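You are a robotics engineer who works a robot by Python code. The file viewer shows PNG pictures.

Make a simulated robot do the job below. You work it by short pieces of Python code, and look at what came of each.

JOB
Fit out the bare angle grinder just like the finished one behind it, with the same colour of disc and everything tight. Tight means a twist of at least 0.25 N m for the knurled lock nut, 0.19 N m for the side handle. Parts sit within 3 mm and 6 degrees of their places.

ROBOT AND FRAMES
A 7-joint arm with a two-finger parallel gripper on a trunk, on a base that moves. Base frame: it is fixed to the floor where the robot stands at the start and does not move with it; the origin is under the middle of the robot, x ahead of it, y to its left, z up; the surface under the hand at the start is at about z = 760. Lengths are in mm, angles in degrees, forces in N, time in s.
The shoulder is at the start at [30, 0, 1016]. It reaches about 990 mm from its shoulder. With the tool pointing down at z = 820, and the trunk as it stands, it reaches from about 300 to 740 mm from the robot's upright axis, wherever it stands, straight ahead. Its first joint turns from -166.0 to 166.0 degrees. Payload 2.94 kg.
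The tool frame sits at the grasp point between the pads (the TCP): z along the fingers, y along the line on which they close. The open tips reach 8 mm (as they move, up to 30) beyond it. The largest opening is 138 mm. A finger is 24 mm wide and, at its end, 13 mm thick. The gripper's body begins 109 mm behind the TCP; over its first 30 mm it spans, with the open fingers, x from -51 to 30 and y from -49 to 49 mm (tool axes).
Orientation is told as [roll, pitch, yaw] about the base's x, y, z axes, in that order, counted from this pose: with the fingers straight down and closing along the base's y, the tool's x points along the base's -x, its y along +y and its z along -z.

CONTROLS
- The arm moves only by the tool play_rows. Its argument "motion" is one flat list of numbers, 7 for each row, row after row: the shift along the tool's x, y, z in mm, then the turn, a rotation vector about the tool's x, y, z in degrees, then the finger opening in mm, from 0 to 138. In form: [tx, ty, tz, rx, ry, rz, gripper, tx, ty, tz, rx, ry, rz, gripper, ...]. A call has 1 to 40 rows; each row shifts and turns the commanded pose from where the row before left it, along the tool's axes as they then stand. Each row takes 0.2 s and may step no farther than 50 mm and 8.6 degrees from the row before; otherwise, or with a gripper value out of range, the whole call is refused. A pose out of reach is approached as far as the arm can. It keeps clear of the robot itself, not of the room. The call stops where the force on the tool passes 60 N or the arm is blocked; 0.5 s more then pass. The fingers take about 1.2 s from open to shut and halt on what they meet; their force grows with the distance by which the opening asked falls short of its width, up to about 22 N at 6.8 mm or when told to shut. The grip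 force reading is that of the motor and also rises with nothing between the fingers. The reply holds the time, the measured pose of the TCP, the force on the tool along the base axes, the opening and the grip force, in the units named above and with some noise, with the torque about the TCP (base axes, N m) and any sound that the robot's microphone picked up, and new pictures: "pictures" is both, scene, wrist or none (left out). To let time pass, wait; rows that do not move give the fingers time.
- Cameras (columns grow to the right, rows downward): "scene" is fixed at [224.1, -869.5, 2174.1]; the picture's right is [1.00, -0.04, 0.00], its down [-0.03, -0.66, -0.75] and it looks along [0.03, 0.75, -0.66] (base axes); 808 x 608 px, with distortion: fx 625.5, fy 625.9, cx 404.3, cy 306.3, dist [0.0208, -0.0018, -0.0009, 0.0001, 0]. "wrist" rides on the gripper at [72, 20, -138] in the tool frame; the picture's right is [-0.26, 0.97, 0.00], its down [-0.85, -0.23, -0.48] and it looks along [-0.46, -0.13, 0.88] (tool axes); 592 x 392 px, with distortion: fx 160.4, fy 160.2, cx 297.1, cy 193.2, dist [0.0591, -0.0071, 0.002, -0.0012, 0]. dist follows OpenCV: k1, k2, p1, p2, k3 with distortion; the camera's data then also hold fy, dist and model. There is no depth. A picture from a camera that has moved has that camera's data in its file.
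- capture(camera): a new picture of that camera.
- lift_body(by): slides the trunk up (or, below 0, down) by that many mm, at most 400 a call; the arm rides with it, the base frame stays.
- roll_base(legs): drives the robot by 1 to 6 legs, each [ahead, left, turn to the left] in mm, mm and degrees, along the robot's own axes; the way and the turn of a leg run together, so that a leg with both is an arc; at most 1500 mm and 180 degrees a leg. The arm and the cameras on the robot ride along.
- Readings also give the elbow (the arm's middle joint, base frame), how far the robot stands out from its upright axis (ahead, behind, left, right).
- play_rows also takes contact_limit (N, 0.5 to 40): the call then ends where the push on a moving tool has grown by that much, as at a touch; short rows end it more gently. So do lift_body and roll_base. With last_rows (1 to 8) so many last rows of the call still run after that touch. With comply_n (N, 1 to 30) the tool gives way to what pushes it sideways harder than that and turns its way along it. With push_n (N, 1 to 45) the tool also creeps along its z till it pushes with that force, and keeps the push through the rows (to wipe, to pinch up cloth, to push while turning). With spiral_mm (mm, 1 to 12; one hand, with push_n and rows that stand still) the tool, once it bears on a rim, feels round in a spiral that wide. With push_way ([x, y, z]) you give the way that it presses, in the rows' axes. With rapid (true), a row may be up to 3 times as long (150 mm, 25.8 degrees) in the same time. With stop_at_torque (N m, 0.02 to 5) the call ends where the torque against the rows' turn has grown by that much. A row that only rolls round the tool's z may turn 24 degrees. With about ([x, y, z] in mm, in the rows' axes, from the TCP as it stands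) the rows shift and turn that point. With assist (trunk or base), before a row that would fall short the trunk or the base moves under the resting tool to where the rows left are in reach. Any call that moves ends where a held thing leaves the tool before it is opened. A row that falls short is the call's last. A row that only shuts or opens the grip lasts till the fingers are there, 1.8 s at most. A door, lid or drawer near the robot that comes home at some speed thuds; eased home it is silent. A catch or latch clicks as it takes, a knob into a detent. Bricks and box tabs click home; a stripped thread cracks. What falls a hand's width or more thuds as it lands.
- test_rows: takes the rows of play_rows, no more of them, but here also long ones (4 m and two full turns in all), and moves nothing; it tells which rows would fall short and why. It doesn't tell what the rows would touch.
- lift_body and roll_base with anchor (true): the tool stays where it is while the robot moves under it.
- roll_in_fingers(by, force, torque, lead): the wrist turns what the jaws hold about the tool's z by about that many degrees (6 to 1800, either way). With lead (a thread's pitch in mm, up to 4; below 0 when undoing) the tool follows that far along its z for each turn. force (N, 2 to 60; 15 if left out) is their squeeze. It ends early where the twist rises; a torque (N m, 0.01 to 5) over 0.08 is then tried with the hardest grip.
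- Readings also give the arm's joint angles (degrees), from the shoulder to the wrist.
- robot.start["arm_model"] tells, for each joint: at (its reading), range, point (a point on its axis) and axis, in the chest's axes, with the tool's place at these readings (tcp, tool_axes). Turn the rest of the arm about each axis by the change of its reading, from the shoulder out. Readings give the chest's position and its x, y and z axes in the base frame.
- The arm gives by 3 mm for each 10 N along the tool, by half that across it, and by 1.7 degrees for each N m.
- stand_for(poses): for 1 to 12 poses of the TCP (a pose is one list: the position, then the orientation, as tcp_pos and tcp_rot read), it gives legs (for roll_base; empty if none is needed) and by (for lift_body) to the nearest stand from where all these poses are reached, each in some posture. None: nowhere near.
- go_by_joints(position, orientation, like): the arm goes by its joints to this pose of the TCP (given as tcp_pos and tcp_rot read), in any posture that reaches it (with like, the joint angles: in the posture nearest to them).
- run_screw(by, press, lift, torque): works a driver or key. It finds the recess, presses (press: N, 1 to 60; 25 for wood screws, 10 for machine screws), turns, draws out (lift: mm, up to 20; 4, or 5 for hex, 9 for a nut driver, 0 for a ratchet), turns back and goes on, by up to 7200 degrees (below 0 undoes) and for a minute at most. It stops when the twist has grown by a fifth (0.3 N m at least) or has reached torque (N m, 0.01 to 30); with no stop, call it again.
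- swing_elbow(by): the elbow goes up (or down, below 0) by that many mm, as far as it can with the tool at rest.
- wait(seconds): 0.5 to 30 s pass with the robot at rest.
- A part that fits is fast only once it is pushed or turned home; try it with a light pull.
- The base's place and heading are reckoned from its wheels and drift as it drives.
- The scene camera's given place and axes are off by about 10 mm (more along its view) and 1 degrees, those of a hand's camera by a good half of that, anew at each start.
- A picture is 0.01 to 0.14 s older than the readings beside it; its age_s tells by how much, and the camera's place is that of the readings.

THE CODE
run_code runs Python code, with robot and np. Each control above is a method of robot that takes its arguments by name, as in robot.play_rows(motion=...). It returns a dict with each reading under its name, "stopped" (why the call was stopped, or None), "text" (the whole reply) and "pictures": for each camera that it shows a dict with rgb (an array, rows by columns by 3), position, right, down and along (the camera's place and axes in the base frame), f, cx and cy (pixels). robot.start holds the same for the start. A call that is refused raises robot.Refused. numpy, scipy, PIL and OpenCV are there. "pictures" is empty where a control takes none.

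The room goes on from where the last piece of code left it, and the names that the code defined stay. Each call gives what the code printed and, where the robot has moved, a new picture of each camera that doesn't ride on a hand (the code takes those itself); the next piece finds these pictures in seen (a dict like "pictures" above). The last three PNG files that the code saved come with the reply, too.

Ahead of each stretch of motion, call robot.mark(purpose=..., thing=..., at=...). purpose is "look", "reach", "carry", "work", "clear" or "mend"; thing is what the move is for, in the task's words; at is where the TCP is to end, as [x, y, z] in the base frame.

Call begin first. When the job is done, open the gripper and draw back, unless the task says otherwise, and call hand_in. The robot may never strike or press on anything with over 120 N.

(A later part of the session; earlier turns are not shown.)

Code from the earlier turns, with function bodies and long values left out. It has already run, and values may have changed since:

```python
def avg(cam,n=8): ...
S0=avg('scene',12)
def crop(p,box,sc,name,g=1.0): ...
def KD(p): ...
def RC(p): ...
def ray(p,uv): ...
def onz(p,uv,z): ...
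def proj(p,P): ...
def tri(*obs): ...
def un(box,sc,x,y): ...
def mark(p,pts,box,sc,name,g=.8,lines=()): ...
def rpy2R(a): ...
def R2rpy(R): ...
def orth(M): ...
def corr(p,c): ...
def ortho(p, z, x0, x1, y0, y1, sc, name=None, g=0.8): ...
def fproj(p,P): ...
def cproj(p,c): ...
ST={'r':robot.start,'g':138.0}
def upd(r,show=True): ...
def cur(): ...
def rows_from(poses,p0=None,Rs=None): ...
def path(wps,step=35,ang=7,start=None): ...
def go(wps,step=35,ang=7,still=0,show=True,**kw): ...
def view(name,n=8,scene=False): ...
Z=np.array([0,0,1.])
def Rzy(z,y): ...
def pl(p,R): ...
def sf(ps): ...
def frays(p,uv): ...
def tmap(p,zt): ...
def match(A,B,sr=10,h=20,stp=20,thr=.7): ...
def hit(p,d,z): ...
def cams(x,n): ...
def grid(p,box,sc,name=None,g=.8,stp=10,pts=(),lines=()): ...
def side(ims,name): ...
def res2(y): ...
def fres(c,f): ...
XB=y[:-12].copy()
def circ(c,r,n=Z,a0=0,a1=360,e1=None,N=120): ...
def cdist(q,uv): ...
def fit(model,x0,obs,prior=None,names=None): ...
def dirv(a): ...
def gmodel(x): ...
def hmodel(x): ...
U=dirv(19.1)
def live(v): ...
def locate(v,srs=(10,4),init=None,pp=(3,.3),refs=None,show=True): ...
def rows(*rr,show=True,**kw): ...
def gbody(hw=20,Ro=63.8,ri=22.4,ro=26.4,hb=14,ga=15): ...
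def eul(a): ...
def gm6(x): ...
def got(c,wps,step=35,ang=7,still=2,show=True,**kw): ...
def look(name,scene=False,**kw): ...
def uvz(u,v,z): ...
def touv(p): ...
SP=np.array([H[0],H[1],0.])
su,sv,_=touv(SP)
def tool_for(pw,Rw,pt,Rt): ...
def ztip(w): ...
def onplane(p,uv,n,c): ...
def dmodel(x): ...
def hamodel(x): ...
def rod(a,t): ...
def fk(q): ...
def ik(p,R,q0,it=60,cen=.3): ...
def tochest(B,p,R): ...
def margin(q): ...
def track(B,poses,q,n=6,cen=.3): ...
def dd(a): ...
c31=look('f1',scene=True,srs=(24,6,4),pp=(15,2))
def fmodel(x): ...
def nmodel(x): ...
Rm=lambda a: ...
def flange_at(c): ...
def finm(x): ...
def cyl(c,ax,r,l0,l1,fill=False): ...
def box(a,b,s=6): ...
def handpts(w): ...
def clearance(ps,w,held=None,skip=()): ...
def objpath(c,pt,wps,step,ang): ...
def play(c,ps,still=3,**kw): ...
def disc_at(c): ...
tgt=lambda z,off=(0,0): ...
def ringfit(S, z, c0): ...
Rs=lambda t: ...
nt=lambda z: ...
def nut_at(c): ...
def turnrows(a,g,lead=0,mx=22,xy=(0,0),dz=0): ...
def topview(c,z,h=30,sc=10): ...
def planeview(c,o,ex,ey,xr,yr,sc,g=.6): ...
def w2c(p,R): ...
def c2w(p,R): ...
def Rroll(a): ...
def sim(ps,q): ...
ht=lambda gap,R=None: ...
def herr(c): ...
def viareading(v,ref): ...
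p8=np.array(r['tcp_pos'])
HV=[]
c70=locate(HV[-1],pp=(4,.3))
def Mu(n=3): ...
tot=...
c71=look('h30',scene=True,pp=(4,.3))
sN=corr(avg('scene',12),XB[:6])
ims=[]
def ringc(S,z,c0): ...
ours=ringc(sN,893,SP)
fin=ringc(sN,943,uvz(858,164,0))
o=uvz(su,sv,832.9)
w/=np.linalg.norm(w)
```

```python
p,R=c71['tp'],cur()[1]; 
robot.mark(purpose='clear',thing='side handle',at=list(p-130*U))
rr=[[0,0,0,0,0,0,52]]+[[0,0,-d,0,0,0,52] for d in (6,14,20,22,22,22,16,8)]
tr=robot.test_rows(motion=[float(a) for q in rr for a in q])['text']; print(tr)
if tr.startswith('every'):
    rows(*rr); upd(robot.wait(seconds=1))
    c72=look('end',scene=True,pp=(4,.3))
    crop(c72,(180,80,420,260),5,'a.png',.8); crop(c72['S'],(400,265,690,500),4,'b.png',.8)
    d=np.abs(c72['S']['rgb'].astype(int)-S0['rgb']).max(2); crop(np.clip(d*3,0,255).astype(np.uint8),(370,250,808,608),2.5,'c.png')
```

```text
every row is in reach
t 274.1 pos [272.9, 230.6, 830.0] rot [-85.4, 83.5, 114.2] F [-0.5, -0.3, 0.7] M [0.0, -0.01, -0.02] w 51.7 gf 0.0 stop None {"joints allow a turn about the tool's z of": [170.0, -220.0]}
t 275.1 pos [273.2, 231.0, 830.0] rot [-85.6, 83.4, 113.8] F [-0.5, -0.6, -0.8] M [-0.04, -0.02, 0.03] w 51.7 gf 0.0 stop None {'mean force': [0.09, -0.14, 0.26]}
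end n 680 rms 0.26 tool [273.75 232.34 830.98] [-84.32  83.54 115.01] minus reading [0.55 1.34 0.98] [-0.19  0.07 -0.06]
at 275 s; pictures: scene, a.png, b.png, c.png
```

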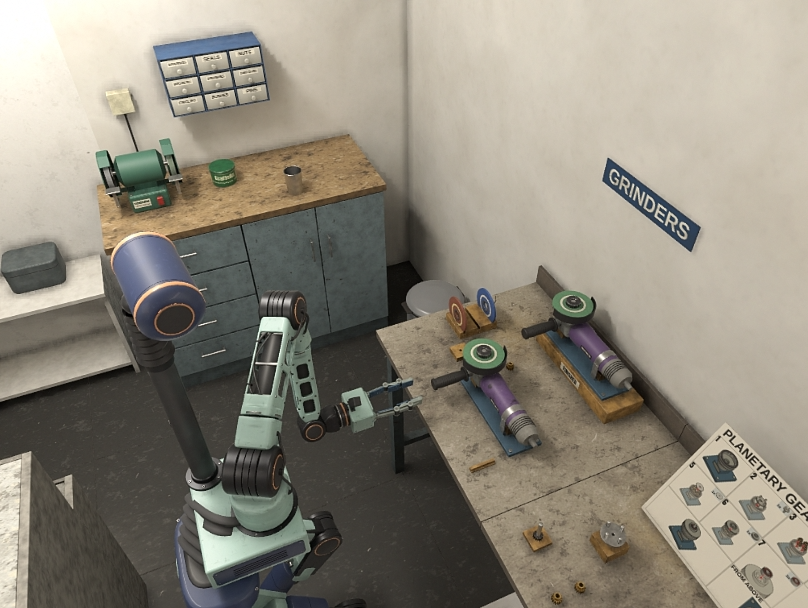

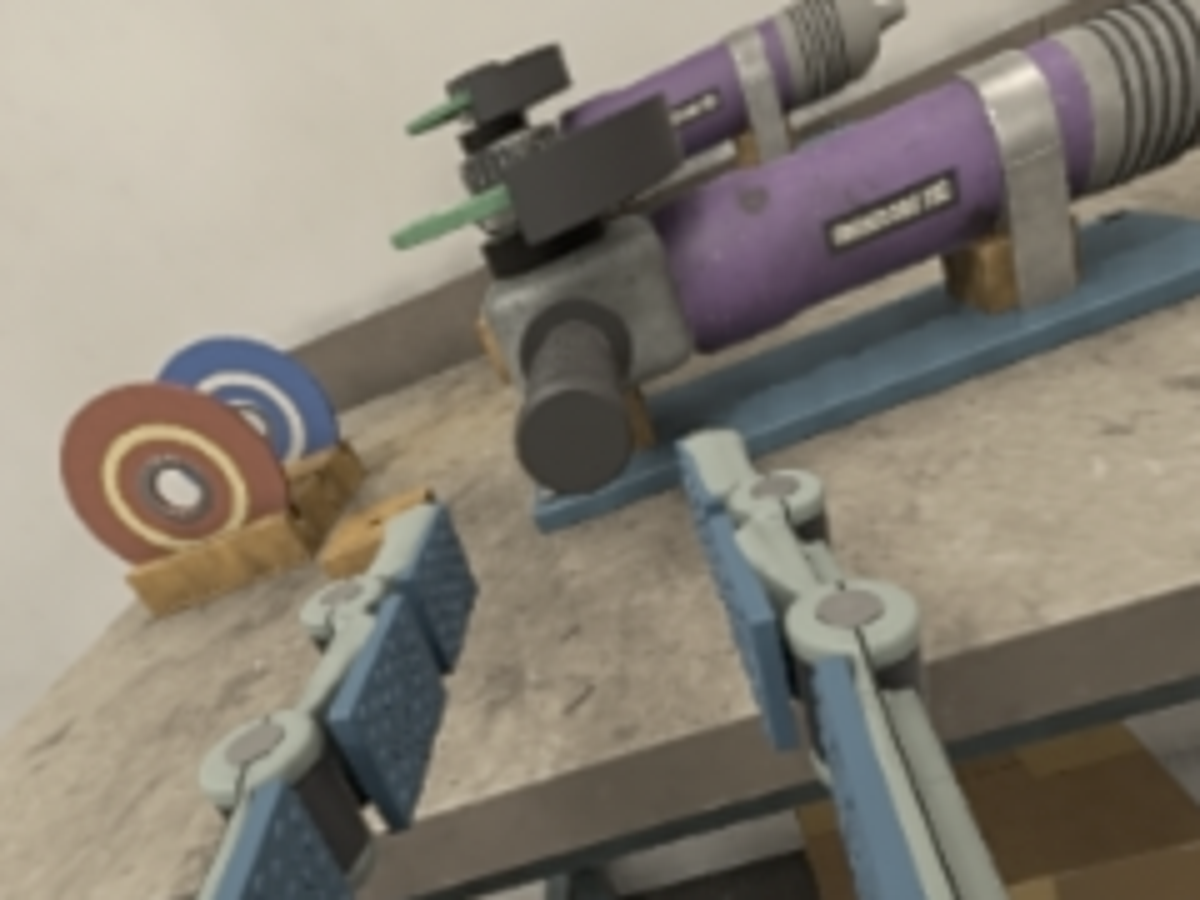

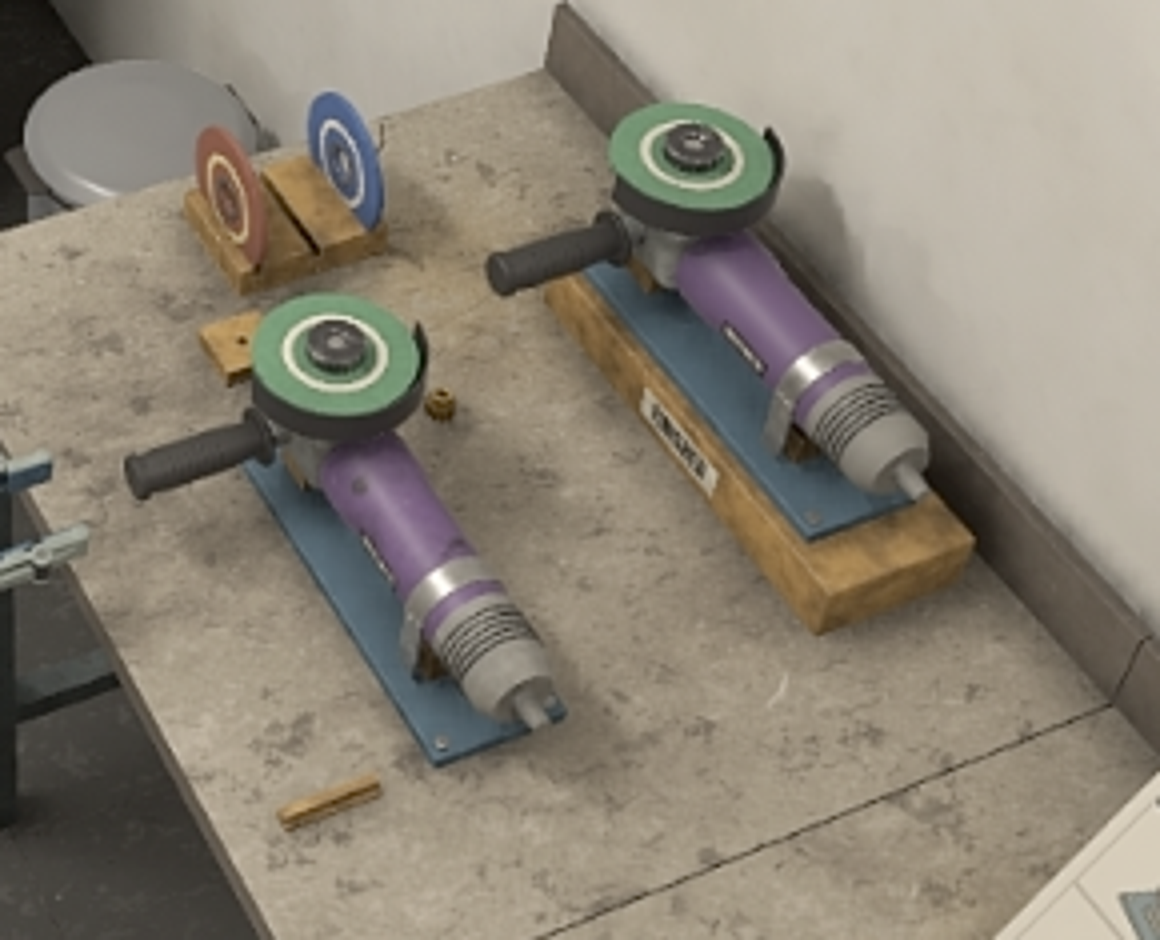

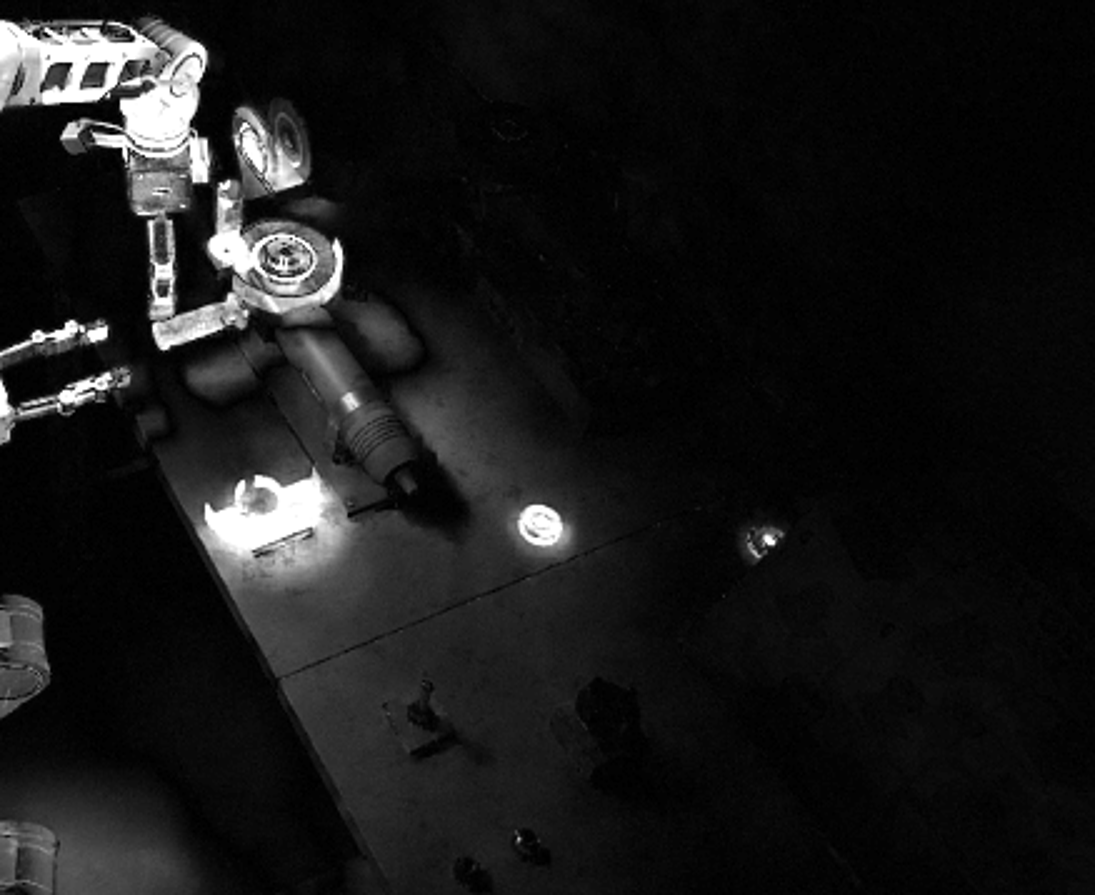

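Request:
hand_in()

```text
Handed in.
```

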